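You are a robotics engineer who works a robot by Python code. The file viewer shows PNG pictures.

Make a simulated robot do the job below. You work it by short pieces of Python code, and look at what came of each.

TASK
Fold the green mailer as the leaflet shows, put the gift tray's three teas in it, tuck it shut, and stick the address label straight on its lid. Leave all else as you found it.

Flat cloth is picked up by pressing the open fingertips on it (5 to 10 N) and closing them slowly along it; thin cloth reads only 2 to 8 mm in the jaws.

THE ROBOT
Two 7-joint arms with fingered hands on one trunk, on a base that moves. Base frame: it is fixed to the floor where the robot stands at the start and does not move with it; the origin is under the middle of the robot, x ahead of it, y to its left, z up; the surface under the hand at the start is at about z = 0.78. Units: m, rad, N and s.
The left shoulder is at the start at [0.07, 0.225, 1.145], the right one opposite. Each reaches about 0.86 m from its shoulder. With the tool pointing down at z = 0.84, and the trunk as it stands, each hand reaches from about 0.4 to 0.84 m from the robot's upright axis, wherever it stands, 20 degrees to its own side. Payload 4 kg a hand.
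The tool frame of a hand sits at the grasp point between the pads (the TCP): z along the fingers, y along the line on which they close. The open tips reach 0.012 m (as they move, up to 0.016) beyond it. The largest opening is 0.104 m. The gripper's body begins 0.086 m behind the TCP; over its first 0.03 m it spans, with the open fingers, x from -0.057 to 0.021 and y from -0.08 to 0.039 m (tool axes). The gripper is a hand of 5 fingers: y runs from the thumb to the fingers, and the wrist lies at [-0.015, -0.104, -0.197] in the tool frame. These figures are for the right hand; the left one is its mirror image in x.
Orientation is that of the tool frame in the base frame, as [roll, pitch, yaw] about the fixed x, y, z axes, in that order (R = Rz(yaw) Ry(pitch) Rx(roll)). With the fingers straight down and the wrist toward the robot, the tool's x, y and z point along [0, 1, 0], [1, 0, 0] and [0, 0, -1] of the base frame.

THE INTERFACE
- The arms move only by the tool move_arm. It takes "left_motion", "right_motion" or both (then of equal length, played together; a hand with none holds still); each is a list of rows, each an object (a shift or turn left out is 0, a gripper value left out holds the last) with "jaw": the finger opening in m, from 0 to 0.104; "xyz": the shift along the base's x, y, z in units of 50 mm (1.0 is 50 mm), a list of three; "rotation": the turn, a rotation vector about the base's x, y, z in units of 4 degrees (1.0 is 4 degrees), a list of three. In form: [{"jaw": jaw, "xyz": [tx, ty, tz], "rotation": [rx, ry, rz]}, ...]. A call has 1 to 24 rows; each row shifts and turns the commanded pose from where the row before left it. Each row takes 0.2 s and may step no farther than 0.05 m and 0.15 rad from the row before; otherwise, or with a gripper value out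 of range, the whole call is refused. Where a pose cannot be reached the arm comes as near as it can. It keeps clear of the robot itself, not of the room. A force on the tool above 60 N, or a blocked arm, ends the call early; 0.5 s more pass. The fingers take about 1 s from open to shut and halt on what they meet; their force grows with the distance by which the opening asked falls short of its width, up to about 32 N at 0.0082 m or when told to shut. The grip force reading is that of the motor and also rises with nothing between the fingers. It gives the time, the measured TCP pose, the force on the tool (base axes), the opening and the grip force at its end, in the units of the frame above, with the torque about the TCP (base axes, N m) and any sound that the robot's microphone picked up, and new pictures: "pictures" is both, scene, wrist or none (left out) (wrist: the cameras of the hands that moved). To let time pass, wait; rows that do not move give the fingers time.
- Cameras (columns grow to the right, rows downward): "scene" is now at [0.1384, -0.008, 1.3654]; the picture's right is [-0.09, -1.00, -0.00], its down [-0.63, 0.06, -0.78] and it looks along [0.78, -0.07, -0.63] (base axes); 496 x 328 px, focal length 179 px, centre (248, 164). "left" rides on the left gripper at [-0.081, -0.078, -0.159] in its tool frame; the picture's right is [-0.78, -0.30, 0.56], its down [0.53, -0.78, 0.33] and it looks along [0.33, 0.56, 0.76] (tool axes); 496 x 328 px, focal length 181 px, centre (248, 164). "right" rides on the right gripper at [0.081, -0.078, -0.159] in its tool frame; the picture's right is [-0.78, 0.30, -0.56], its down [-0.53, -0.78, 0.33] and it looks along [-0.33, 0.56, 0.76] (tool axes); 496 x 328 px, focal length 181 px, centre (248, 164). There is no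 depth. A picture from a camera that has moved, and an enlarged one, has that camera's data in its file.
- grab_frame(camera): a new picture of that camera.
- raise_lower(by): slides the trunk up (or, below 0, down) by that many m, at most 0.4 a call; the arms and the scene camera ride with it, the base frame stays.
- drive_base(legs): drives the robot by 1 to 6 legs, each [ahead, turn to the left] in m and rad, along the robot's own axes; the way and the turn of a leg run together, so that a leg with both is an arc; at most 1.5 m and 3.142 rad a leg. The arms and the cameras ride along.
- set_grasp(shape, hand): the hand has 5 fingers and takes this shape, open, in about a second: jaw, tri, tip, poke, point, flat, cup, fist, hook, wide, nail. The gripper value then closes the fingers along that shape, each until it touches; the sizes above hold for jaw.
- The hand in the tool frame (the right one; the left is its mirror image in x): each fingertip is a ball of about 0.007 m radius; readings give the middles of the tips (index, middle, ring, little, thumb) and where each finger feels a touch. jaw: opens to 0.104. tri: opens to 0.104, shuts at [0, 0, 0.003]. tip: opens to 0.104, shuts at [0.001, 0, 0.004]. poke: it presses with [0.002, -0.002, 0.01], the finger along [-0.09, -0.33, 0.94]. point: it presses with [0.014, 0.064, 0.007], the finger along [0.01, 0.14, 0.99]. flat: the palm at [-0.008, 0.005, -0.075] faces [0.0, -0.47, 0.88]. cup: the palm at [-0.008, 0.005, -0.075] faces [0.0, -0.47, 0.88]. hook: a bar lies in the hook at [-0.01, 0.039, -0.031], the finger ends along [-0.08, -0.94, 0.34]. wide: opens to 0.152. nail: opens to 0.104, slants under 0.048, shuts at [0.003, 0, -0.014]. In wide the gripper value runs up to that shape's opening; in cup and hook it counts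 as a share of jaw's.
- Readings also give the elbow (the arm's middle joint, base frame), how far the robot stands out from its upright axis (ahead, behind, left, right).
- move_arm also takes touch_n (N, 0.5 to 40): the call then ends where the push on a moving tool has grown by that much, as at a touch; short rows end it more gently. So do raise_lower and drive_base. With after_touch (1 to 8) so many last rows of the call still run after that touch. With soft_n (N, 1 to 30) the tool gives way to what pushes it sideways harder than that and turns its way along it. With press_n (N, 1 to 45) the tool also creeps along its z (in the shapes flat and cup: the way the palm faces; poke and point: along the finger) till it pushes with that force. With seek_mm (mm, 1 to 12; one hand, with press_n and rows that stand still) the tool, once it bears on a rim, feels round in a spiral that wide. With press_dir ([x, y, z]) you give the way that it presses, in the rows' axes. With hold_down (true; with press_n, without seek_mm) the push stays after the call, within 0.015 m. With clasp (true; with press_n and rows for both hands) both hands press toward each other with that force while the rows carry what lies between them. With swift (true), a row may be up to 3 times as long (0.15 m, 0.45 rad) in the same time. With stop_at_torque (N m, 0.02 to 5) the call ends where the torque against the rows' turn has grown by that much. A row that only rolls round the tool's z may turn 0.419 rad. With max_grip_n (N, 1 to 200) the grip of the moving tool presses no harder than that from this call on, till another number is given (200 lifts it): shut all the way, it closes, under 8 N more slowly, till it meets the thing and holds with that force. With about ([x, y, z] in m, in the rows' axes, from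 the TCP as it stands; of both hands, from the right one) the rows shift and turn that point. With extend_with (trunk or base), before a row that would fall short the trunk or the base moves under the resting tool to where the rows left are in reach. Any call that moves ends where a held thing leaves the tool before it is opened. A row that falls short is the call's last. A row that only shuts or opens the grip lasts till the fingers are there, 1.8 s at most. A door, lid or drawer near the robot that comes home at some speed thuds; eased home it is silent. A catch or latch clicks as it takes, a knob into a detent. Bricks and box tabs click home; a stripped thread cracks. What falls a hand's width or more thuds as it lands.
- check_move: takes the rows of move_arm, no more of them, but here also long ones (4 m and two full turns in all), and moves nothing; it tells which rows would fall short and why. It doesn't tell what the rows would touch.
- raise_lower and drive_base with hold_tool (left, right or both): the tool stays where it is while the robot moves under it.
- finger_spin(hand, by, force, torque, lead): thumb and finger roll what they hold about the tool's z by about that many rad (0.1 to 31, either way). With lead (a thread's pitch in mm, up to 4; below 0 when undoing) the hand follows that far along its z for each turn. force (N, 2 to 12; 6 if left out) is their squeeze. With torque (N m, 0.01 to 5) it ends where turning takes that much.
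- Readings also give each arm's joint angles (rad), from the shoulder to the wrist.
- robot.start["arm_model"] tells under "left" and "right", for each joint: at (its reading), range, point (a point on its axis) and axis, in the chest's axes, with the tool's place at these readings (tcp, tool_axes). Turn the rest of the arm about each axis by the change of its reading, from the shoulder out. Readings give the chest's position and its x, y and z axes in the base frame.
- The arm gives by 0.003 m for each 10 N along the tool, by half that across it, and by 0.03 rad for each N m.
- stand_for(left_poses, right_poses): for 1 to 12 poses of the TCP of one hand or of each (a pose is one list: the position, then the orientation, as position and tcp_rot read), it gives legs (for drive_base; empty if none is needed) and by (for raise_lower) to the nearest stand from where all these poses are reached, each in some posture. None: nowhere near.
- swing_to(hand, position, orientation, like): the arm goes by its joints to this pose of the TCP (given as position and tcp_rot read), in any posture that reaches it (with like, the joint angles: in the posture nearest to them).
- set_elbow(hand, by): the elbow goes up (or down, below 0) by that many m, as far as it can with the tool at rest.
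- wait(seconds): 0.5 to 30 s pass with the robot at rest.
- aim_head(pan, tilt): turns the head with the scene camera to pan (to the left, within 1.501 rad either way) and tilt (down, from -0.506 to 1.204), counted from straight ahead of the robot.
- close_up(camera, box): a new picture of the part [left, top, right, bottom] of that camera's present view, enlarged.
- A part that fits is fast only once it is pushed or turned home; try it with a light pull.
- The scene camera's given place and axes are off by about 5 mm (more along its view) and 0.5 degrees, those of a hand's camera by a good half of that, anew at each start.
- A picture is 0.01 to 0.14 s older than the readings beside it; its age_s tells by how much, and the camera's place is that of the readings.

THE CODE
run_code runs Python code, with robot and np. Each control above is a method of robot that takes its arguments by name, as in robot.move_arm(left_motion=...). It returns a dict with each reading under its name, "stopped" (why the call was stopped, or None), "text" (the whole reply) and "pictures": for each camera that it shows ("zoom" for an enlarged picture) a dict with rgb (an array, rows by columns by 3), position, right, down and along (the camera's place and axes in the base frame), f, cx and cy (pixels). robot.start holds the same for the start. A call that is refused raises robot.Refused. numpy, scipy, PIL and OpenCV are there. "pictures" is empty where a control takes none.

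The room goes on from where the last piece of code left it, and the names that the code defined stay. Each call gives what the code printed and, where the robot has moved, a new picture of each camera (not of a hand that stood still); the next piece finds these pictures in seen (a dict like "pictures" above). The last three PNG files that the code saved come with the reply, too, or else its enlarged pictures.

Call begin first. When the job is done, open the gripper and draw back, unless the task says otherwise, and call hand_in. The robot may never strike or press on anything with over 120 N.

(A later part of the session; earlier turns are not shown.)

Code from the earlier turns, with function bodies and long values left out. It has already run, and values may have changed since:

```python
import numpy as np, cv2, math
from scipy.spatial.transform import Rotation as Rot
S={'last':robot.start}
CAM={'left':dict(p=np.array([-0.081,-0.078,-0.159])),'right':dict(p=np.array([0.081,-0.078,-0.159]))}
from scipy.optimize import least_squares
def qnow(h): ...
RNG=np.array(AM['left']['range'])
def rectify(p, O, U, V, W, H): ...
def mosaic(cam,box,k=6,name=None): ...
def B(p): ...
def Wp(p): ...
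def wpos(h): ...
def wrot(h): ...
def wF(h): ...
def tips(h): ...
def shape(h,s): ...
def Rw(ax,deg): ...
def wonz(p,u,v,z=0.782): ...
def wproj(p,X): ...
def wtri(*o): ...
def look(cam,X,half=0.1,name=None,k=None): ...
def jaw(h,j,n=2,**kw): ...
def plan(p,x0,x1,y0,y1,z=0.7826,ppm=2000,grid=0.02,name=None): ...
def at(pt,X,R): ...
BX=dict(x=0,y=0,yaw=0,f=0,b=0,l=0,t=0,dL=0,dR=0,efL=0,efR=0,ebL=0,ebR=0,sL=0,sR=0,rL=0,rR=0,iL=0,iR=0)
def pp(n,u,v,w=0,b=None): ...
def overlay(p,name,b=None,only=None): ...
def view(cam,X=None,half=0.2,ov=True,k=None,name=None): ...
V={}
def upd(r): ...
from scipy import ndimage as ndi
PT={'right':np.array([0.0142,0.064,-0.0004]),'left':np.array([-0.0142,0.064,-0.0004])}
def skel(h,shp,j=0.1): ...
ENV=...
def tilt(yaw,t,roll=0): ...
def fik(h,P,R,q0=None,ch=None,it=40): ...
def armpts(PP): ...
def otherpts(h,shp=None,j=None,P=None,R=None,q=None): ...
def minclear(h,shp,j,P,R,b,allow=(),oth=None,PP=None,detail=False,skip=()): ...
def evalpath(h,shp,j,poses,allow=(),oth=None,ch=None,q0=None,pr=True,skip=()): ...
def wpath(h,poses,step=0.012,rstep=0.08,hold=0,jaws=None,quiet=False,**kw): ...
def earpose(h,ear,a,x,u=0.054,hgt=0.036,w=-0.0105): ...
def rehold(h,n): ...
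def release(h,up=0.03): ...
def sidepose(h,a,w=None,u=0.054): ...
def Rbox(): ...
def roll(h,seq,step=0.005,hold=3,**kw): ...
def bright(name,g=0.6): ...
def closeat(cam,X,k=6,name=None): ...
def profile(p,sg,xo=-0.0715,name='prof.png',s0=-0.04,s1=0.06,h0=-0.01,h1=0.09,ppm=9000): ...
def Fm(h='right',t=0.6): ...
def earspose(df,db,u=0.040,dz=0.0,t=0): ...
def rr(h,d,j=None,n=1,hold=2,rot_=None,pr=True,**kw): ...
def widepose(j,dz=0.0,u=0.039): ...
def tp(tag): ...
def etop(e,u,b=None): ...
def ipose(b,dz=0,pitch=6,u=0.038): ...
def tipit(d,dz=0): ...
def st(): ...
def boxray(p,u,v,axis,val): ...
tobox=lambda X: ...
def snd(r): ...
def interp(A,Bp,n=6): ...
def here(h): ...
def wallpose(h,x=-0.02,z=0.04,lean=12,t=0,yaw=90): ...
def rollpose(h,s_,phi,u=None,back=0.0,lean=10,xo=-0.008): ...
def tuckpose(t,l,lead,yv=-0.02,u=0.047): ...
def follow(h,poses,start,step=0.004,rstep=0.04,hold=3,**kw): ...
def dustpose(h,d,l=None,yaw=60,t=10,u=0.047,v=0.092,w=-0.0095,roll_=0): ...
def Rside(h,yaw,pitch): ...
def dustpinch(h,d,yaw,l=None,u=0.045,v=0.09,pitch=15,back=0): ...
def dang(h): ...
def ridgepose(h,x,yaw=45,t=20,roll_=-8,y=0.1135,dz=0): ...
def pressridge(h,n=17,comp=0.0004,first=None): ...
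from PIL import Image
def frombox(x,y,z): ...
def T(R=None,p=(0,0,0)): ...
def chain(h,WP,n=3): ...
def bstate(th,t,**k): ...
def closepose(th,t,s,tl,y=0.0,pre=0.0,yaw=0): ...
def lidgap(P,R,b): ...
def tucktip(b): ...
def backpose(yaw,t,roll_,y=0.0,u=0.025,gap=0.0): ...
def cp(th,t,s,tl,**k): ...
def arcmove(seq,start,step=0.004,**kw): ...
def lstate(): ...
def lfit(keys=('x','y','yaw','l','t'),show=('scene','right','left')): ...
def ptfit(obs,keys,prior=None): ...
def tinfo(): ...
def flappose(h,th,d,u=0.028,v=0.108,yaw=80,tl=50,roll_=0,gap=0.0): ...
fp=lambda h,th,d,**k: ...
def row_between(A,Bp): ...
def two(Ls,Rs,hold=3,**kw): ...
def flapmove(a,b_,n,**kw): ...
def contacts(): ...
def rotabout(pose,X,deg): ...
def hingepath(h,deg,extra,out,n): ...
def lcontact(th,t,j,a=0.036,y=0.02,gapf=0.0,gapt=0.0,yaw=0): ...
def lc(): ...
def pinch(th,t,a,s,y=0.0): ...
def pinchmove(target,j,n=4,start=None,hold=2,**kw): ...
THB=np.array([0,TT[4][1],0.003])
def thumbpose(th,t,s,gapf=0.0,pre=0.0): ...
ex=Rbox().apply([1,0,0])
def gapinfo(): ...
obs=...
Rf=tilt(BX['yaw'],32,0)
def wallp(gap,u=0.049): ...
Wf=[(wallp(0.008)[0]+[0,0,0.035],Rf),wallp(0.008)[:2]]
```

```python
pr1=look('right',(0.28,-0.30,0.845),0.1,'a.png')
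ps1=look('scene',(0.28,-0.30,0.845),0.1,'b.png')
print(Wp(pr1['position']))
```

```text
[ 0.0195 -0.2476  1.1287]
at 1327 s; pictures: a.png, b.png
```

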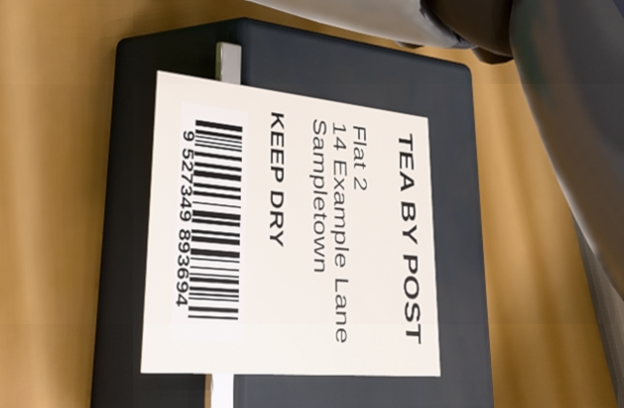

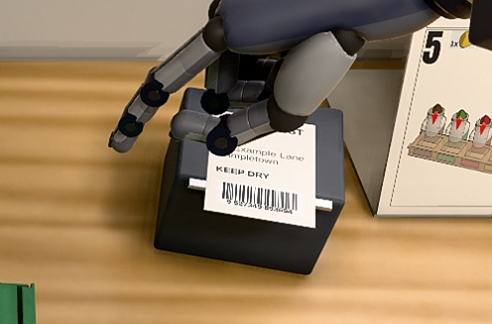

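```python
for k,a,b in (('NL',(157,70),(204,210)),('NR',(141,373),(315,229)),('FR',(440,376),(315,124)),('barL',(229,44),(189,182)),('baseFL',(116,45),(154,248))):
    X,e=wtri((pr1,*a),(ps1,*b)); print(k,np.round(X,4),np.round(e,4))
for k,a in (('NL',(157,70)),('NR',(141,373)),('FL',(428,118)),('FR',(440,376)),('barL0',(217,42)),('barL1',(241,44)),('dispFarL',(470,66)),('dispNearL',(245,18))): print(k,np.round(wonz(pr1,*a,0.847),4))
plan(pr1,0.18,0.42,-0.40,-0.20,z=0.847,ppm=3500,name='a.png');
```

```text
NL [ 0.2138 -0.2503  0.8597] [0.0006 0.0006]
NR [ 0.1969 -0.324   0.8578] [0.0007 0.0007]
FR [ 0.302  -0.3492  0.8632] [0.0003 0.0003]
barL [ 0.2432 -0.2456  0.8588] [0.0001 0.0001]
baseFL [ 0.253  -0.2397  0.7837] [0.0005 0.0005]
NL [ 0.2235 -0.2501  0.847 ]
NR [ 0.2045 -0.3266  0.847 ]
FL [ 0.3384 -0.2794  0.847 ]
FR [ 0.3189 -0.3555  0.847 ]
barL0 [ 0.2484 -0.2444  0.847 ]
barL1 [ 0.2581 -0.246   0.847 ]
dispFarL [ 0.3672 -0.265   0.847 ]
dispNearL [ 0.2615 -0.2381  0.847 ]
at 1327 s; pictures: a.png
```

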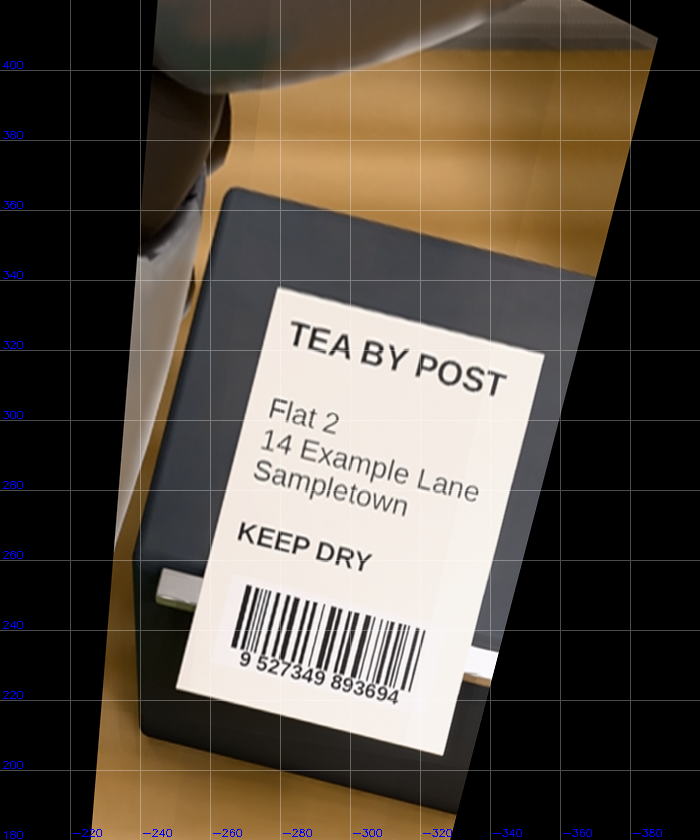

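```python
BX.update(x=0.086,y=-0.003,yaw=-4.0,f=90,b=90,l=91.5,t=90)
ENV['disp']=([0.305,-0.309,0.819],[0.056,0.055,0.039],-14)
ENV['leaf2']=([0.38,-0.62,0.91],[0.11,0.215,0.14],0)
def palmup(yaw,pitch,roll_=0): return Rw('z',yaw)*Rw('y',pitch)*Rw('x',roll_)*Rot.from_matrix(np.array([[0,0,1],[-1,0,0],[0,-1,0]],float))
print(palmup(0,0).as_matrix().round(2), np.linalg.det(palmup(0,0).as_matrix()))
LN=np.array([0.2055,-0.287,0.859]); lyaw=-14.1; lx=Rw('z',lyaw).apply([1,0,0])
Rpick=palmup(lyaw,0); Ppick=LN+lx*0.009
Rplace=palmup(-4,22); Pplace=frombox(-0.045,-0.02,0.105)
rng=np.random.default_rng(0); sols=[]
for k in range(60):
    q0_=RNG[:,0]+(RNG[:,1]-RNG[:,0])*rng.uniform(0.15,0.85,7)
    q,e,PP=fik('right',Ppick,Rpick,q0_,it=80)
    if e<0.001:
        q2,e2,PP2=fik('right',Pplace,Rplace,q,it=80)
        mg=min(np.minimum(q-RNG[:,0],RNG[:,1]-q).min(),np.minimum(q2-RNG[:,0],RNG[:,1]-q2).min())
        sols.append((mg,np.round(q,2),np.round(q2,2),round(e2,4),np.round(PP[3],2)))
sols.sort(key=lambda s:-s[0])
for s in sols[:14]: print(np.round(s[0],2),*s[1:])
print(qnow('right'))
for j in (0.0,0.024):
  for n,a,b,r in skel('right','tri',j):
    if n in ('index','middle','thumb'): print(j,n,np.round(a,3),np.round(b,3),r)
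```

```text
[[ 0.  0.  1.]
 [-1.  0.  0.]
 [ 0. -1.  0.]] 1.0
0.55 [ 1.41  0.71 -1.99  1.6   0.32 -0.99 -1.32] [ 1.5   0.25 -1.86  1.93  0.87 -1.46 -1.25] 0.0001 [-0.14 -0.43  1.12]
0.51 [ 1.45  0.7  -2.05  1.6   0.33 -0.98 -1.28] [ 1.55  0.23 -1.91  1.93  0.9  -1.41 -1.22] 0.0001 [-0.14 -0.43  1.13]
0.5 [ 1.36  0.73 -1.92  1.6   0.31 -1.   -1.37] [ 1.44  0.26 -1.8   1.93  0.83 -1.51 -1.3 ] 0.0001 [-0.15 -0.44  1.11]
0.41 [ 1.25  0.75 -1.75  1.6   0.28 -1.03 -1.47] [ 1.32  0.28 -1.67  1.93  0.75 -1.6  -1.39] 0.0001 [-0.16 -0.44  1.09]
0.41 [ 1.52  0.67 -2.15  1.6   0.35 -0.96 -1.21] [ 1.64  0.2  -2.    1.93  0.95 -1.34 -1.16] 0.0001 [-0.13 -0.42  1.14]
0.33 [ 1.03  0.76 -1.44  1.6   0.22 -1.07 -1.66] [ 1.2   0.29 -1.55  1.93  0.66 -1.68 -1.48] 0.0003 [-0.18 -0.44  1.04]
0.33 [ 0.7   0.65 -0.93  1.6   0.1  -1.12 -1.99] [ 1.2   0.29 -1.55  1.93  0.66 -1.68 -1.48] 0.0003 [-0.22 -0.42  0.97]
0.33 [ 0.69  0.65 -0.92  1.6   0.09 -1.12 -2.  ] [ 1.19  0.29 -1.55  1.93  0.66 -1.68 -1.48] 0.0003 [-0.22 -0.42  0.97]
0.33 [ 0.79  0.69 -1.07  1.6   0.13 -1.1  -1.89] [ 1.19  0.29 -1.54  1.93  0.66 -1.68 -1.49] 0.0003 [-0.21 -0.43  0.99]
0.32 [ 0.77  0.69 -1.05  1.6   0.13 -1.11 -1.91] [ 1.18  0.29 -1.54  1.93  0.66 -1.68 -1.49] 0.0003 [-0.21 -0.43  0.98]
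0.12 [ 0.42  0.33 -0.37  1.6  -0.09 -1.12 -2.47] [ 0.36 -0.13 -0.71  1.93 -0.26 -1.88 -2.47] 0.0018 [-0.26 -0.33  0.89]
0.12 [ 0.43  0.36 -0.41  1.6  -0.08 -1.12 -2.43] [ 0.36 -0.13 -0.71  1.93 -0.26 -1.88 -2.47] 0.0018 [-0.25 -0.34  0.89]
[ 1.169  0.81  -0.953  1.482  1.569 -1.281 -0.508]
0.0 index [ 0.004  0.03  -0.082] [ 0.006  0.02  -0.036] 0.009000000000000001
0.0 index [ 0.006  0.02  -0.036] [ 0.006  0.012 -0.011] 0.008
0.0 index [ 0.006  0.012 -0.011] [0.006 0.007 0.004] 0.007
0.0 middle [-0.012  0.032 -0.08 ] [-0.011  0.033 -0.033] 0.009000000000000001
0.0 middle [-0.011  0.033 -0.033] [-0.011  0.018 -0.01 ] 0.008
0.0 middle [-0.011  0.018 -0.01 ] [-0.011  0.007  0.004] 0.007
0.0 thumb [ 0.008 -0.028 -0.1  ] [ 0.004 -0.029 -0.05 ] 0.013000000000000001
0.0 thumb [ 0.004 -0.029 -0.05 ] [ 0.002 -0.019 -0.018] 0.009000000000000001
0.0 thumb [ 0.002 -0.019 -0.018] [ 0.    -0.008  0.003] 0.007
0.024 index [ 0.004  0.03  -0.082] [ 0.006  0.026 -0.036] 0.009000000000000001
0.024 index [ 0.006  0.026 -0.036] [ 0.006  0.021 -0.011] 0.008
0.024 index [ 0.006  0.021 -0.011] [0.006 0.019 0.004] 0.007
0.024 middle [-0.012  0.032 -0.08 ] [-0.011  0.039 -0.036] 0.009000000000000001
0.024 middle [-0.011  0.039 -0.036] [-0.011  0.028 -0.011] 0.008
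0.024 middle [-0.011  0.028 -0.011] [-0.011  0.019  0.004] 0.007
0.024 thumb [ 0.008 -0.028 -0.1  ] [ 0.004 -0.032 -0.05 ] 0.013000000000000001
0.024 thumb [ 0.004 -0.032 -0.05 ] [ 0.002 -0.027 -0.019] 0.009000000000000001
0.024 thumb [ 0.002 -0.027 -0.019] [ 0.    -0.02   0.003] 0.007
at 1327 s; pictures: none, as the robot has not moved
```

```python
shape('right','tri'); jaw('right',0.03,6,max_grip_n=20)
WR=[(np.array([0.13,-0.26,0.98]),palmup(10,45,0)),(Ppick-lx*0.06+[0,0,0.05],palmup(lyaw,10)),(Ppick-lx*0.06,Rpick)]
print(np.degrees((WR[0][1]*wrot('right').inv()).magnitude()))
w=evalpath('right','tri',0.03,chain('right',WR,4)+[(Ppick-lx*0.02,Rpick,BX),(Ppick,Rpick,BX)]); print(w)
```

```text
133.8937732390542
[ 0.129 -0.231  0.972] q [ 1.27  0.76 -1.04  1.4   1.63 -1.44 -1.07] e 0.0000 ['index-rR 136', 'index-sR 136', 'middle-b 140', 'middle-ebR 141']
[ 0.129 -0.241  0.975] q [ 1.38  0.74 -1.18  1.41  1.64 -1.55 -1.57] e 0.0001 ['middle-rR 141', 'middle-sR 141', 'middle-b 145', 'middle-ebR 146']
[ 0.13  -0.25   0.977] q [ 1.47  0.77 -1.32  1.5   1.58 -1.58 -2.05] e 0.0001 ['middle-rR 150', 'middle-sR 150', 'middle-ebR 155', 'middle-b 155']
[ 0.13 -0.26  0.98] q [ 1.69  0.84 -1.67  1.64  1.57 -1.45 -2.51] e 0.0004 ['middle-sR 163', 'middle-rR 163', 'index-disp 163', 'middle-ebR 168']
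[ 0.137 -0.264  0.962] q [ 1.63  0.88 -1.66  1.75  1.37 -1.33 -2.32] e 0.0002 ['index-disp 145', 'middle-sR 152', 'middle-rR 152', 'middle-table 155']
[ 0.143 -0.267  0.944] q [ 1.54  0.9  -1.66  1.83  1.12 -1.25 -2.09] e 0.0002 ['index-disp 127', 'middle-table 134', 'little-sR 134', 'little-rR 134']
[ 0.15  -0.271  0.927] q [ 1.44  0.9  -1.66  1.88  0.85 -1.22 -1.86] e 0.0002 ['index-disp 110', 'middle-table 110', 'palm-sR 115', 'palm-rR 115']
[ 0.156 -0.275  0.909] q [ 1.34  0.86 -1.66  1.88  0.57 -1.23 -1.63] e 0.0001 ['middle-table 86', 'palm-sR 94', 'middle-disp 94', 'palm-rR 94']
[ 0.156 -0.275  0.897] q [ 1.29  0.86 -1.67  1.87  0.48 -1.22 -1.58] e 0.0000 ['middle-table 71', 'palm-sR 86', 'palm-rR 87', 'middle-disp 90']
[ 0.156 -0.275  0.884] q [ 1.25  0.85 -1.68  1.86  0.38 -1.21 -1.54] e 0.0000 ['middle-table 57', 'palm-sR 81', 'palm-rR 82', 'palm-ebR 88']
[ 0.156 -0.275  0.871] q [ 1.2   0.84 -1.68  1.85  0.28 -1.2  -1.49] e 0.0000 ['middle-table 43', 'palm-sR 79', 'palm-rR 79', 'palm-ebR 84']
[ 0.156 -0.275  0.859] q [ 1.15  0.82 -1.68  1.82  0.18 -1.19 -1.45] e 0.0000 ['middle-table 29', 'palm-sR 79', 'palm-rR 80', 'palm-ebR 83']
[ 0.195 -0.284  0.859] q [ 1.18  0.78 -1.67  1.68  0.23 -1.09 -1.5 ] e 0.0000 ['middle-table 29', 'middle-disp 46', 'palm-sR 86', 'palm-rR 87']
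[ 0.214 -0.289  0.859] q [ 1.19  0.76 -1.66  1.6   0.26 -1.04 -1.53] e 0.0000 ['middle-disp 26', 'middle-table 29', 'palm-sR 89', 'palm-rR 90']
0.025847527655756722
at 1331 s; pictures: scene, right
```

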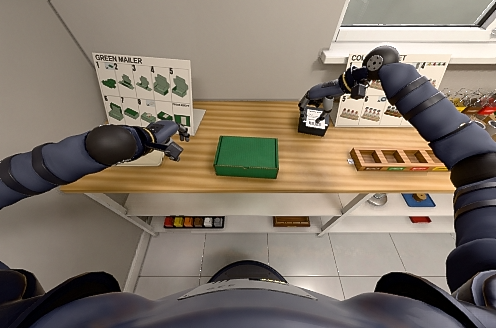

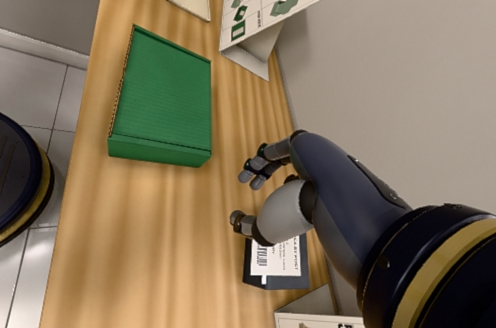

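```python
WR=[(np.array([0.13,-0.26,0.97]),palmup(10,25,0)),(Ppick-lx*0.06+[0,0,0.04],palmup(lyaw,5)),(Ppick-lx*0.06,Rpick)]
w=evalpath('right','tri',0.03,chain('right',WR,4),pr=False); print(w)
if w>0.015:
    wpath('right',WR,step=0.015,rstep=0.1,hold=3)
    print(np.round(tips('right'),4))
    pr2=look('right',(0.25,-0.30,0.85),0.11,'a.png')
    ps2=look('scene',(0.25,-0.30,0.85),0.11,'b.png')
    pl2=look('left',(0.25,-0.30,0.85),0.11,'c.png')
```

```text
0.027902358933930223
right P [ 0.1567 -0.274   0.8591] F [-0.4  0.3 -0.1] touch None q [ 0.94  0.82 -1.41  1.82  0.14 -1.21 -1.61]
[[ 0.1584 -0.2824  0.8372]
 [ 0.1622 -0.2666  0.8367]
 [ 0.109  -0.2356  0.8661]
 [ 0.1064 -0.2232  0.8675]
 [ 0.1594 -0.2751  0.882 ]]
at 1339 s; pictures: scene, right, a.png, b.png, c.png
```

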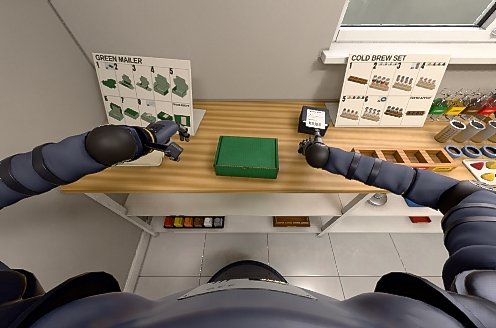

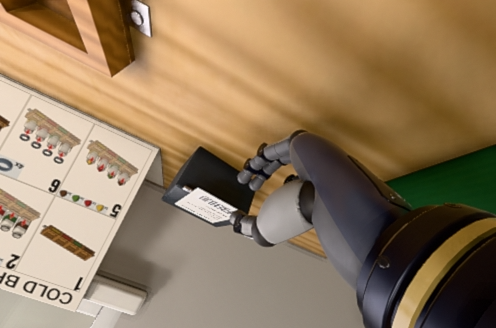

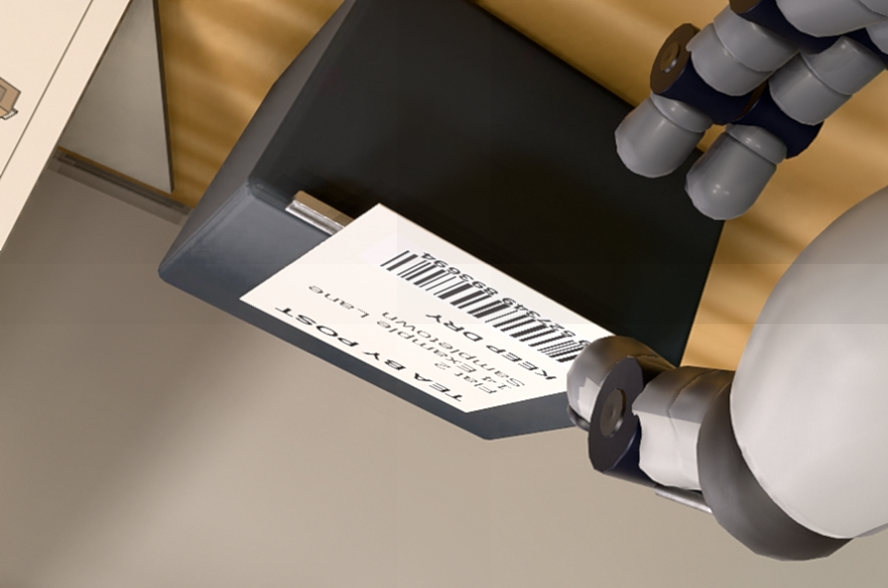

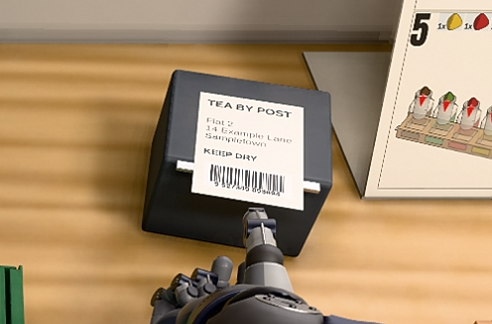

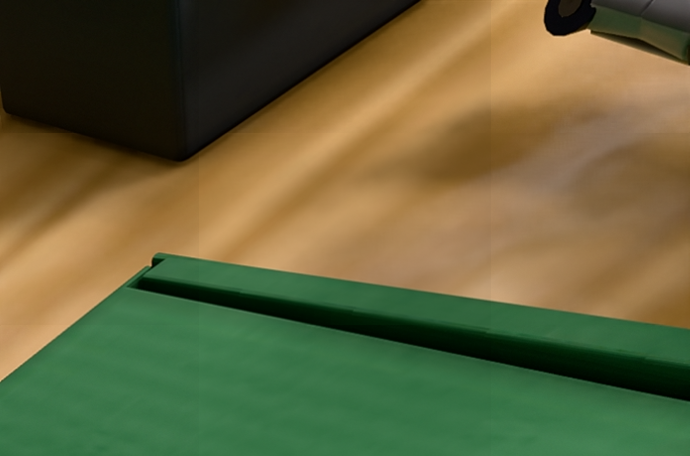

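```python
LC={}
for k,o in (('NR',[(pr2,379,204),(pr1,141,373),(ps2,303,210)]),('FR',[(pr2,240,299),(pr1,440,376),(ps2,304,107)]),('FL',[(pr2,466,411),(pr1,428,118),(ps2,202,92)]),('NL',[(pr1,157,70),(ps2,191,192)])):
    X,e=wtri(*o); LC[k]=X; print(k,np.round(X,4),np.round(e,4))
X,e=wtri((pr2,293,200),(ps2,320,187)); print('barR',np.round(X,4),e)
z=np.mean([LC[k][2] for k in ('NR','FR','FL')]); print(z)
for k,a in (('NL',(157,70)),('NR',(141,373)),('FL',(428,118)),('FR',(440,376)),('barL0',(217,42))): LC['p'+k]=wonz(pr1,*a,z); print(k,np.round(LC['p'+k],4))
for k,a in (('NL',(191,192)),('NR',(303,210)),('FL',(202,92)),('FR',(304,107))): print('scene',k,np.round(wonz(ps2,*a,z),4))
print(np.linalg.norm(LC['pNL']-LC['pNR']),np.linalg.norm(LC['pNL']-LC['pFL']))
```

```text
NR [ 0.1978 -0.3241  0.8565] [0.0016 0.0004 0.0017]
FR [ 0.3079 -0.3516  0.857 ] [0.0023 0.0002 0.0022]
FL [ 0.3254 -0.2784  0.8574] [0.0022 0.0009 0.0019]
NL [ 0.2142 -0.2502  0.8592] [0.0005 0.0005]
barR [ 0.222  -0.3424  0.8548] [0.0022 0.0022]
0.8569840273677629
NL [ 0.2163 -0.25    0.857 ]
NR [ 0.1979 -0.3238  0.857 ]
FL [ 0.3271 -0.2783  0.857 ]
FR [ 0.3082 -0.3517  0.857 ]
barL0 [ 0.2403 -0.2445  0.857 ]
scene NL [ 0.2161 -0.2515  0.857 ]
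scene NR [ 0.1982 -0.3257  0.857 ]
scene FL [ 0.327  -0.2809  0.857 ]
scene FR [ 0.3095 -0.3543  0.857 ]
0.07604424735476106 0.11437844709955687
at 1339 s; pictures: none, as the robot has not moved
```

```python
LN=np.array([0.2071,-0.2875,0.857]); lyaw=-14.2; lx=Rw('z',lyaw).apply([1,0,0]); Rpick=palmup(lyaw,0); Ppick=LN+lx*0.006
wpath('right',[(Ppick-lx*0.02,Rpick)],step=0.01,hold=1)
wpath('right',[(Ppick,Rpick)],step=0.004,hold=3,touch_n=2)
tp=np.array(tips('right')); print(np.round(tp,4)); print('in from edge',np.round((tp[[0,1,4]]-LN)@lx,4))
pr2=look('right',(0.23,-0.295,0.85),0.09,'a.png')
ps2=look('scene',(0.25,-0.30,0.85),0.11,'b.png')
```

```text
right P [ 0.1942 -0.2846  0.8578] F [-0.4 -0.7  0.5] touch None q [ 0.98  0.78 -1.39  1.67  0.18 -1.12 -1.66]
right P [ 0.2123 -0.2876  0.8574] F [-0.1 -0.  -0.3] touch None q [ 0.99  0.75 -1.39  1.6   0.19 -1.07 -1.69]
[[ 0.2142 -0.2962  0.8355]
 [ 0.2179 -0.2803  0.835 ]
 [ 0.1643 -0.2494  0.8639]
 [ 0.1617 -0.2371  0.8652]
 [ 0.2148 -0.2885  0.8803]]
in from edge [0.009  0.0088 0.0077]
at 1342 s; pictures: scene, right, a.png, b.png
```

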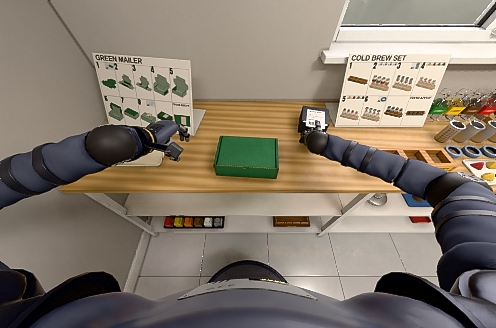

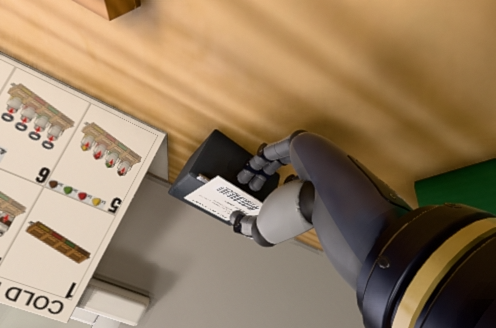

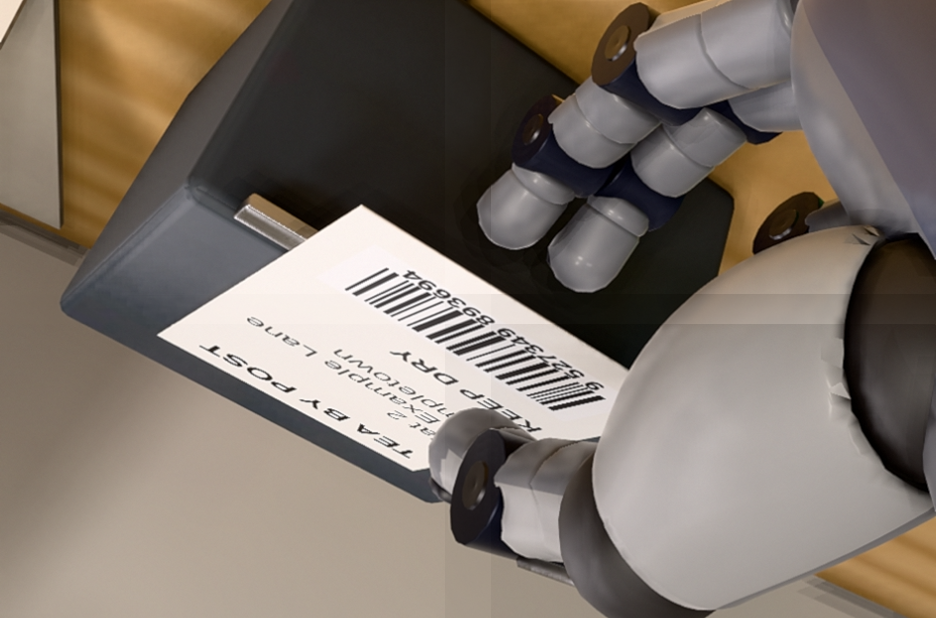

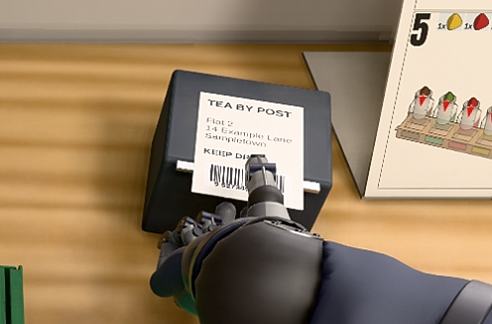

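```python
rr('right',lx*0.002+[0,0,-0.0004],hold=1)
r=jaw('right',0.012,4,max_grip_n=7); snd(r); print(S['right_finger_gap'],S.get('right_touch'))
r=jaw('right',0.0,5,max_grip_n=7); snd(r)
print(S['right_finger_gap'],S['right_grasp_force'],S.get('right_touch'),np.round(wF('right'),1)); tp=np.array(tips('right')); print(np.round(tp,4)); print('in from edge',np.round((tp[[0,1,4]]-LN)@lx,4))
pr2=look('right',(0.23,-0.295,0.85),0.09,'a.png')
ps2=look('scene',(0.25,-0.30,0.85),0.11,'b.png')
```

```text
right [ 0.213  -0.2886  0.8569] F [-0.6  0.4  0. ] gap 0.0317 g 0.0 touch None  
0.0122 None
0.0 7.5 [[0.0094, 0.0004, 0.0033], [-0.0094, 0.0008, 0.0028], None, None, [-0.0001, -0.0001, 0.003]] [-0.3 -0.2  0.1]
[[ 0.2142 -0.2984  0.851 ]
 [ 0.2178 -0.2805  0.8515]
 [ 0.157  -0.25    0.8631]
 [ 0.1557 -0.237   0.8628]
 [ 0.2145 -0.2888  0.8625]]
in from edge [0.0095 0.0087 0.0075]
at 1346 s; pictures: scene, right, a.png, b.png
```

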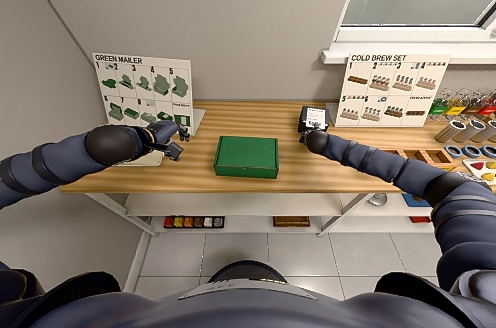

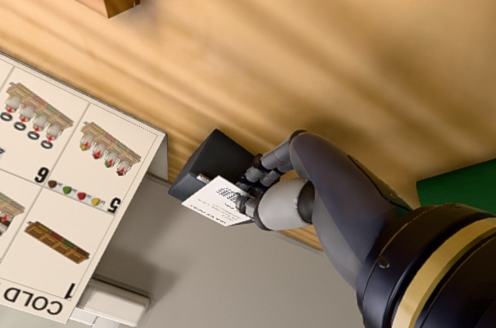

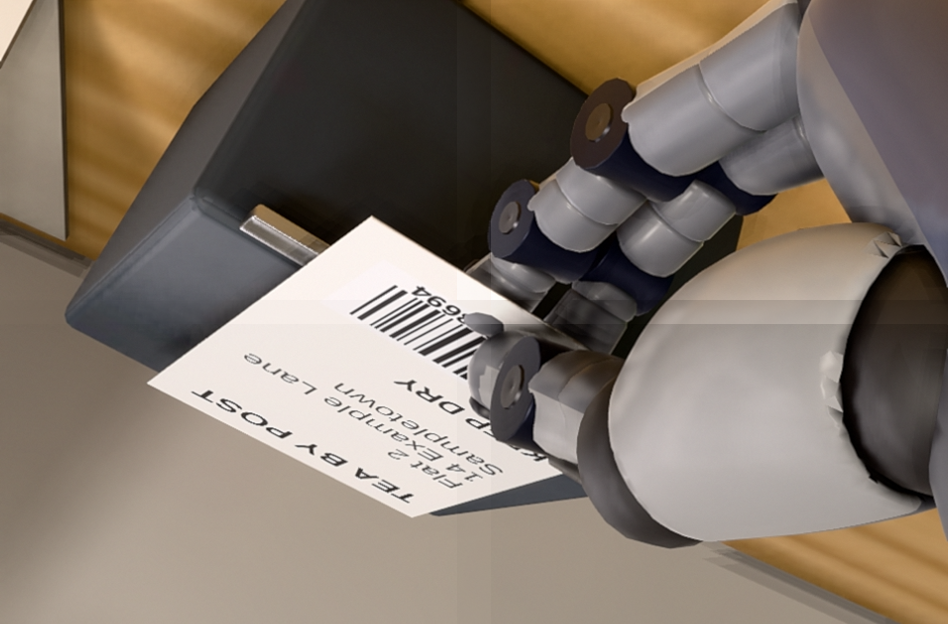

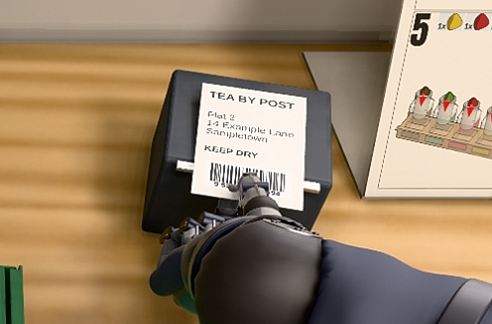

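```python
r=rr('right',-lx*0.003+[0,0,0.006],n=4,hold=2); snd(r)
r=rr('right',-lx*0.012+[0,0,0.014],n=6,hold=2); snd(r)
pr2=look('right',(0.23,-0.295,0.87),0.1,'a.png')
ps2=look('scene',(0.25,-0.30,0.86),0.11,'b.png')
```

```text
right [ 0.213  -0.2878  0.8627] F [-0.6  0.  -0.7] gap 0.0 g 6.7 touch [[0.0092, -0.0003, 0.0024], [-0.0085, 0.0009, 0.0033], None, None, [0.0009, 0.0004, 0.0039]]  
right [ 0.1987 -0.2855  0.8754] F [-0.1 -0.6  0.5] gap 0.0 g 6.7 touch [[0.0085, 0.0005, 0.0031], [-0.0095, 0.0016, 0.0031], None, None, [0.0008, 0.0001, 0.0027]]
at 1349 s; pictures: scene, right, a.png, b.png
```

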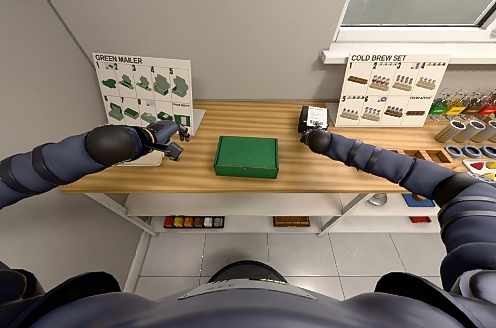

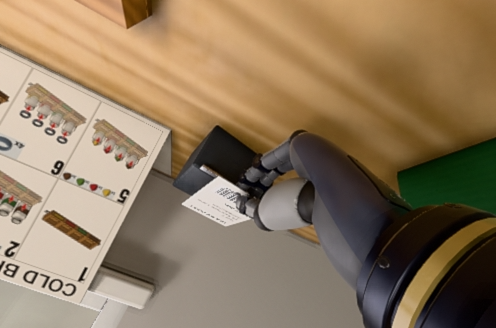

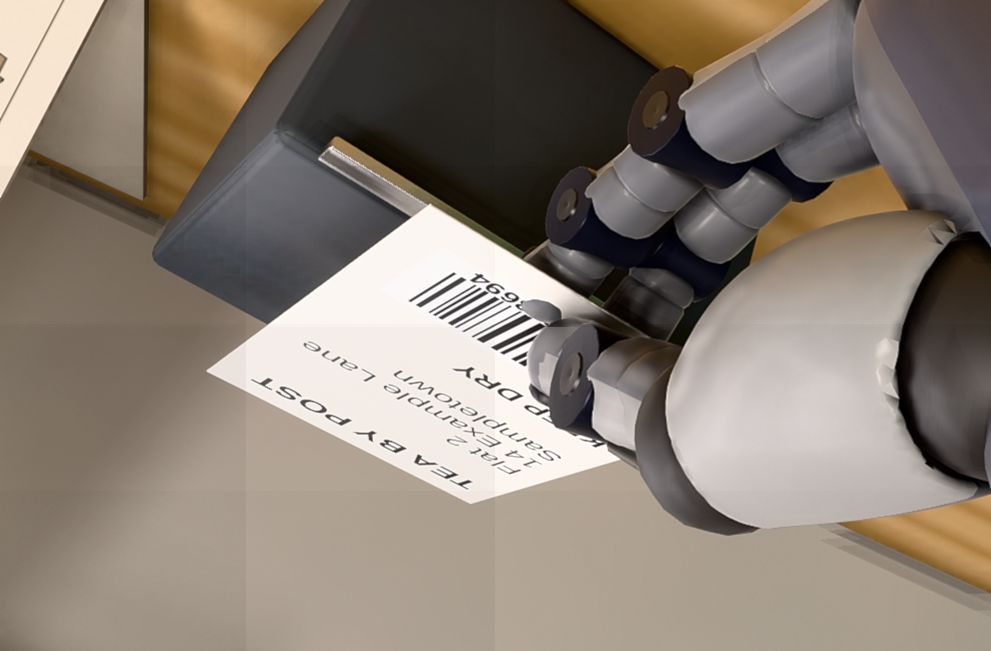

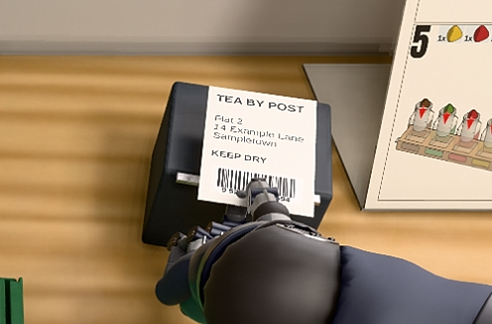

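```python
LW,LL=0.076,0.1144
LP={'NL':np.array([-LL/2,LW/2,0]),'NR':np.array([-LL/2,-LW/2,0]),'FL':np.array([LL/2,LW/2,0]),'FR':np.array([LL/2,-LW/2,0])}
def labelfit(obs,P0,R0):
    def f(x):
        R=Rot.from_rotvec(x[3:]*0.02)*R0; P=P0+x[:3]*0.001; out=[]
        for p,k,u,v in obs:
            X=P+R.apply(LP[k]); d=(B(X)-p['position'])@p['along']; out+=list((wproj(p,X)-[u,v])*d/p['f']*1000)
        return np.r_[out,x*0.01]
    s=least_squares(f,np.zeros(6)); print('res',np.round(s.fun[:-6].reshape(-1,2),1).tolist())
    return P0+s.x[:3]*0.001,Rot.from_rotvec(s.x[3:]*0.02)*R0
Pl_,Rl_=labelfit([(pr2,'NR',429,204),(pr2,'FR',206,371),(pr2,'FL',471,504),(ps2,'NL',198,199),(ps2,'NR',314,217),(ps2,'FL',208,87),(ps2,'FR',317,100)],wpos('right')+lx*0.05,Rw('z',lyaw))
print(np.round(Pl_,4),np.round(Rl_.as_euler('xyz',degrees=True),2))
Rh=wrot('right'); LIN=(Rh.inv().apply(Pl_-wpos('right')),Rh.inv()*Rl_); print('in hand',np.round(LIN[0],4),np.round((palmup(0,0)*LIN[1]).as_euler('xyz',degrees=True),2))
def handfor(Pl,Rl): R=Rl*LIN[1].inv(); return (Pl-R.apply(LIN[0]),R)
def labeltarget(pitch,dz=0.0,y=-0.02,xfar=0.0587):
    Rl=Rbox()*Rw('y',pitch); E=frombox(xfar,y,0.0683+dz); return E-Rl.apply([LL/2,0,0]),Rl
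for pitch in (14,16,18):
    P,R=handfor(*labeltarget(pitch)); print(pitch,end=' '); evalpath('right','tri',0.006,[(P,R,BX)])
P,R=handfor(*labeltarget(17)); othR=otherpts('right','tri',0.0,P,R)
res=[]
for yaw in (-40,-55,-70,-85):
  for t in (0,10,20,30):
    for roll_ in (-10,0,10):
        Rq=tilt(BX['yaw']+yaw,t,roll_); Pq=at(PT['left'],frombox(0.0587-0.005,-0.02,0.0785),Rq)
        q,e,PP=fik('left',Pq,Rq)
        if e>0.001: continue
        w=minclear('left','point',0.0,Pq,Rq,BX,[('index','l'),('index','b')],othR,PP,True)[0]; mg=np.minimum(q-RNG[:,0],RNG[:,1]-q).min()
        res.append((min(w[0],mg*0.03),yaw,t,roll_,np.round(q,2),w,np.round(Pq+Rq.apply(CAM['left']['p']),3)))
res.sort(key=lambda x:-x[0])
for r_ in res[:12]: print(np.round(r_[0],4),r_[1:5],'%s-%s %.0f'%(r_[5][1],r_[5][2],r_[5][0]*1000),r_[6])
```

```text
res [[-1.3, 0.7], [-1.3, 0.4], [-0.8, 0.4], [-0.4, 0.6], [-0.5, 0.4], [-0.2, 0.0], [-1.4, 1.4]]
[ 0.2455 -0.2977  0.881 ] [ -0.48  -4.37 -13.47]
in hand [ 0.0005 -0.0054  0.0484] [-0.42 -4.04  0.47]
14 [ 0.04  -0.019  0.874] q [ 1.11  0.28 -1.55  1.93  0.51 -1.69 -1.49] e 0.0003 ['middle-f -4', 'middle-l 0', 'middle-t 1', 'middle-base 62']
16 [ 0.041 -0.019  0.878] q [ 1.13  0.28 -1.54  1.92  0.57 -1.68 -1.49] e 0.0003 ['middle-f 1', 'middle-l 5', 'middle-t 5', 'middle-base 67']
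18 [ 0.042 -0.019  0.881] q [ 1.16  0.28 -1.52  1.91  0.63 -1.68 -1.5 ] e 0.0003 ['middle-f 5', 'middle-l 9', 'middle-t 10', 'middle-base 72']
0.0275 (-70, 0, 10, array([ 1.25,  0.52, -1.42,  1.43,  1.43, -0.87, -0.5 ])) thumb-l 28 [0.008 0.081 1.005]
0.0269 (-55, 0, -10, array([ 1.18,  0.5 , -1.32,  1.34,  1.56, -0.97, -0.28])) middle-l 29 [0.032 0.072 1.029]
0.0258 (-70, 0, 0, array([ 1.24,  0.46, -1.36,  1.26,  1.63, -0.99, -0.63])) thumb-l 29 [0.033 0.089 1.02 ]
0.0251 (-85, 0, 10, array([ 1.27,  0.43, -1.4 ,  1.21,  1.72, -0.97, -0.99])) thumb-l 28 [0.04  0.111 1.005]
0.0237 (-70, 10, 0, array([ 1.19,  0.53, -1.38,  1.29,  1.81, -0.81, -0.8 ])) thumb-l 24 [0.026 0.113 0.993]
0.0234 (-70, 0, -10, array([ 1.22,  0.38, -1.3 ,  1.06,  1.77, -1.13, -0.72])) middle-l 29 [0.061 0.097 1.029]
0.0231 (-85, 10, 0, array([ 1.2 ,  0.37, -1.29,  0.96,  1.97, -1.1 , -1.22])) thumb-l 23 [0.066 0.137 0.993]
0.0227 (-70, 10, 10, array([ 1.24,  0.59, -1.51,  1.46,  1.6 , -0.62, -0.63])) thumb-l 23 [0.001 0.104 0.979]
0.0225 (-85, 10, 10, array([ 1.21,  0.48, -1.38,  1.19,  1.92, -0.87, -1.18])) thumb-l 23 [0.04  0.134 0.979]
0.0225 (-55, 10, 0, array([ 1.18,  0.61, -1.44,  1.53,  1.39, -0.65, -0.18])) cam-OTHER 22 [-0.006  0.08   0.993]
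0.0219 (-85, 0, 0, array([ 1.27,  0.33, -1.33,  0.98,  1.81, -1.16, -1.06])) thumb-l 29 [0.067 0.112 1.02 ]
0.0198 (-55, 10, -10, array([ 1.15,  0.58, -1.38,  1.39,  1.71, -0.73, -0.42])) middle-l 20 [0.018 0.096 1.003]
at 1349 s; pictures: none, as the robot has not moved
```

```python
shape('left','point')
Rq=tilt(BX['yaw']-70,3,0); Pq=at(PT['left'],frombox(0.0587-0.006,-0.02,0.0785),Rq)
WL=[(np.array([0.06,0.15,0.97]),tilt(-45,8,0)),(Pq+[0,0.03,0.075],Rq)]
othR=otherpts('right','tri',0.0,wpos('right'),wrot('right'),qnow('right'))
w=evalpath('left','point',0.0,chain('left',WL,3),oth=othR,pr=False); print(w)
wpath('left',WL,step=0.02,rstep=0.1,hold=3)
pl3=view('left',(0.086,0,0.85),0.15,ov=False,name='a.png'); ps3=view('scene',(0.086,0,0.83),0.15,ov=False,name='b.png')
overlay(pl3,'left.png')
```

```text
0.022105266625468013
left P [0.1343 0.0688 0.9315] F [0.9 0.1 0.4] touch None q [ 1.24  0.55 -1.18  1.36  1.62 -1.13 -0.61]
at 1354 s; pictures: scene, right, left, a.png, b.png, left.png
```

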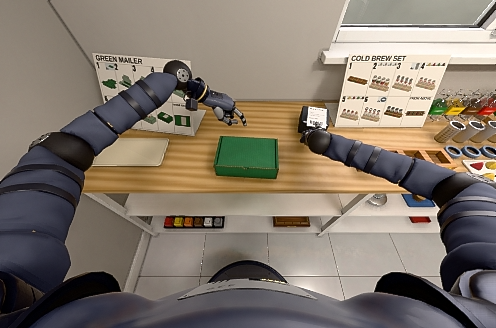

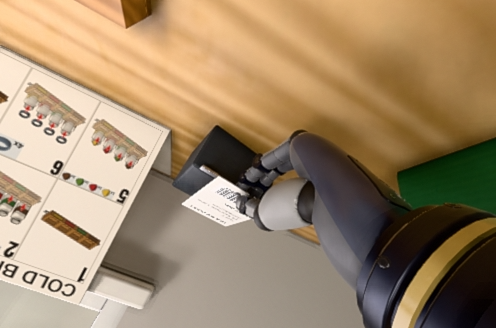

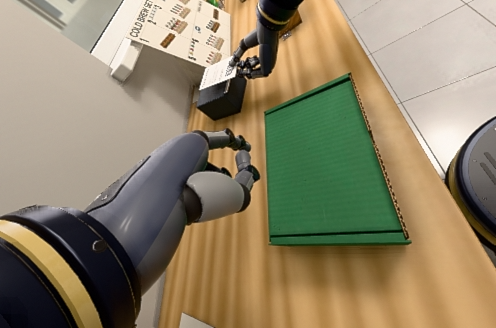

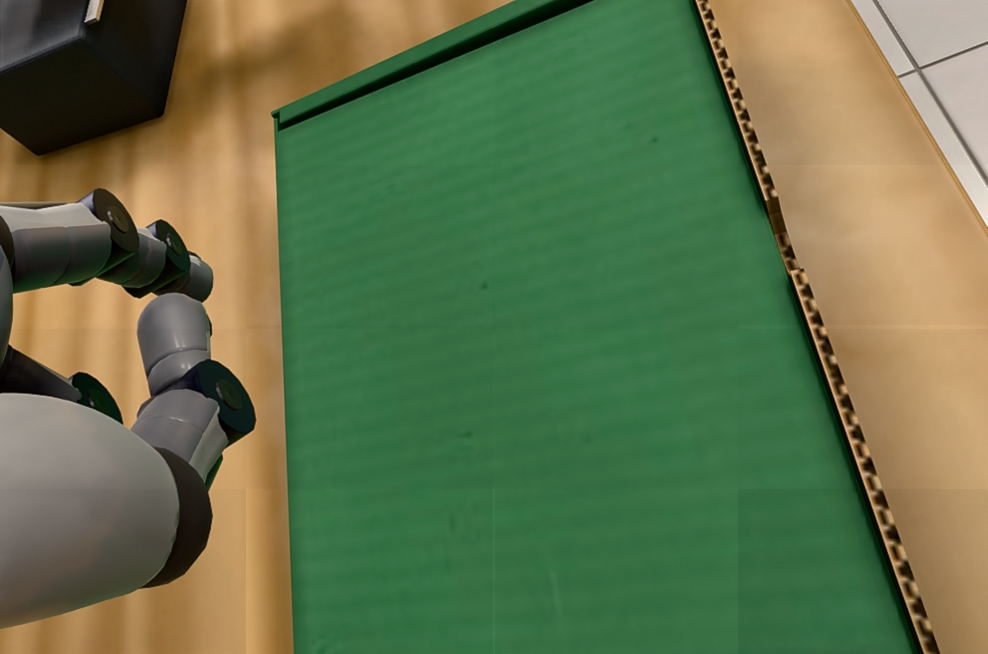

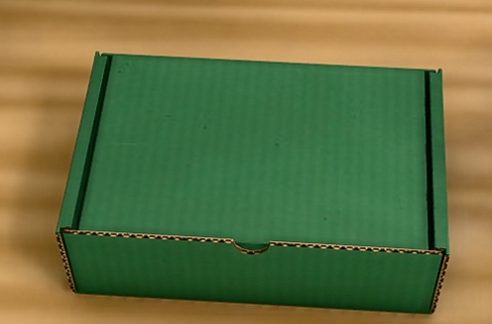

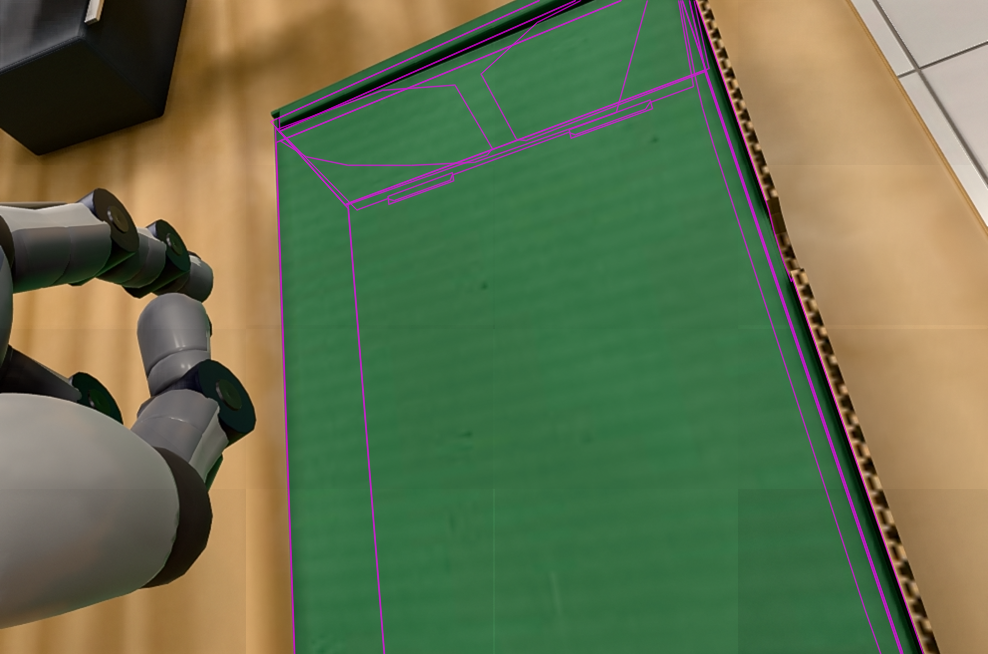

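```python
pl3=mosaic('left',[250,60,425,260],5); 
def boxplan(p,name,z=0.0683,ppm=3600,x0=-0.1,x1=0.1,y0=-0.135,y1=0.135,grid=0.02,rects=()):
    O=B(frombox(x1,y1,z)); U=B(frombox(x1,y0,z))-O; Vv=B(frombox(x0,y1,z))-O; W_=int(round((y1-y0)*ppm)); H_=int(round((x1-x0)*ppm))
    im=rectify(p,O,U,Vv,W_,H_).copy(); ov=im.copy()
    if grid:
        for y in np.arange(np.ceil(y0/grid)*grid,y1,grid): u=int(round((y1-y)*ppm)); cv2.line(ov,(u,0),(u,H_),(255,255,255),1); cv2.putText(im,'%d'%round(y*1000),(u+2,H_-4),0,0.35,(0,0,255),1)
        for x in np.arange(np.ceil(x0/grid)*grid,x1,grid): v=int(round((x1-x)*ppm)); cv2.line(ov,(0,v),(W_,v),(255,255,255),1); cv2.putText(im,'%d'%round(x*1000),(2,v-2),0,0.35,(0,0,255),1)
        im=cv2.addWeighted(im,0.8,ov,0.2,0)
    for (xa,xb,ya,yb) in rects: cv2.rectangle(im,(int(round((y1-yb)*ppm)),int(round((x1-xb)*ppm))),(int(round((y1-ya)*ppm)),int(round((x1-xa)*ppm))),(255,0,255),1)
    if name: Image.fromarray(im).save(name)
    return im
ia=boxplan(pl3,'a.png'); ib=boxplan(ps3,'b.png')
def greenmask(im):
    f=im.astype(float); return (f[...,1]-0.5*(f[...,0]+f[...,2]))/(f.sum(2)+30)
def edgefit(im,axis,lo,hi,rng_,ppm=3600,x1=0.1,y1=0.135,fn=greenmask):
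    g=ndi.gaussian_filter(fn(im),1.0); pts=[]
    for s in np.linspace(rng_[0],rng_[1],40):
        if axis=='x':
            u=int(round((y1-s)*ppm)); a,b=int((x1-hi)*ppm),int((x1-lo)*ppm); d=np.abs(np.diff(g[a:b,u-2:u+3].mean(1))); i=d.argmax(); w=d[max(0,i-2):i+3]; c=a+max(0,i-2)+(w*np.arange(len(w))).sum()/w.sum()+1; pts.append((s,x1-c/ppm))
        else:
            v=int(round((x1-s)*ppm)); a,b=int((y1-hi)*ppm),int((y1-lo)*ppm); d=np.abs(np.diff(g[v-2:v+3,a:b].mean(0))); i=d.argmax(); w=d[max(0,i-2):i+3]; c=a+max(0,i-2)+(w*np.arange(len(w))).sum()/w.sum()+1; pts.append((s,y1-c/ppm))
    pts=np.array(pts); s_=least_squares(lambda k:k[0]*pts[:,0]+k[1]-pts[:,1],[0,np.median(pts[:,1])],loss='cauchy',f_scale=0.0002)
    ang=np.degrees(np.arctan(s_.x[0]))*(-1 if axis=='x' else 1)
    return round(float(s_.x[1]),4),round(float(ang),2),round(float(np.median(np.abs(s_.fun))),5)
for n,im in (('left',ia),('scene',ib)):
    print(n,'back edge',edgefit(im,'x',0.066,0.086,(-0.09,0.09)),'left',edgefit(im,'y',0.112,0.128,(-0.06,0.06)),'right',edgefit(im,'y',-0.128,-0.112,(-0.06,0.06)))
```

```text
left back edge (0.0736, 0.06, 2e-05) left (0.1172, -0.06, 3e-05) right (-0.1132, 0.05, 4e-05)
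scene back edge (0.0723, 0.16, 9e-05) left (0.1145, 0.0, 2e-05) right (-0.1197, 0.19, 4e-05)
at 1354 s; pictures: a.png, b.png
```

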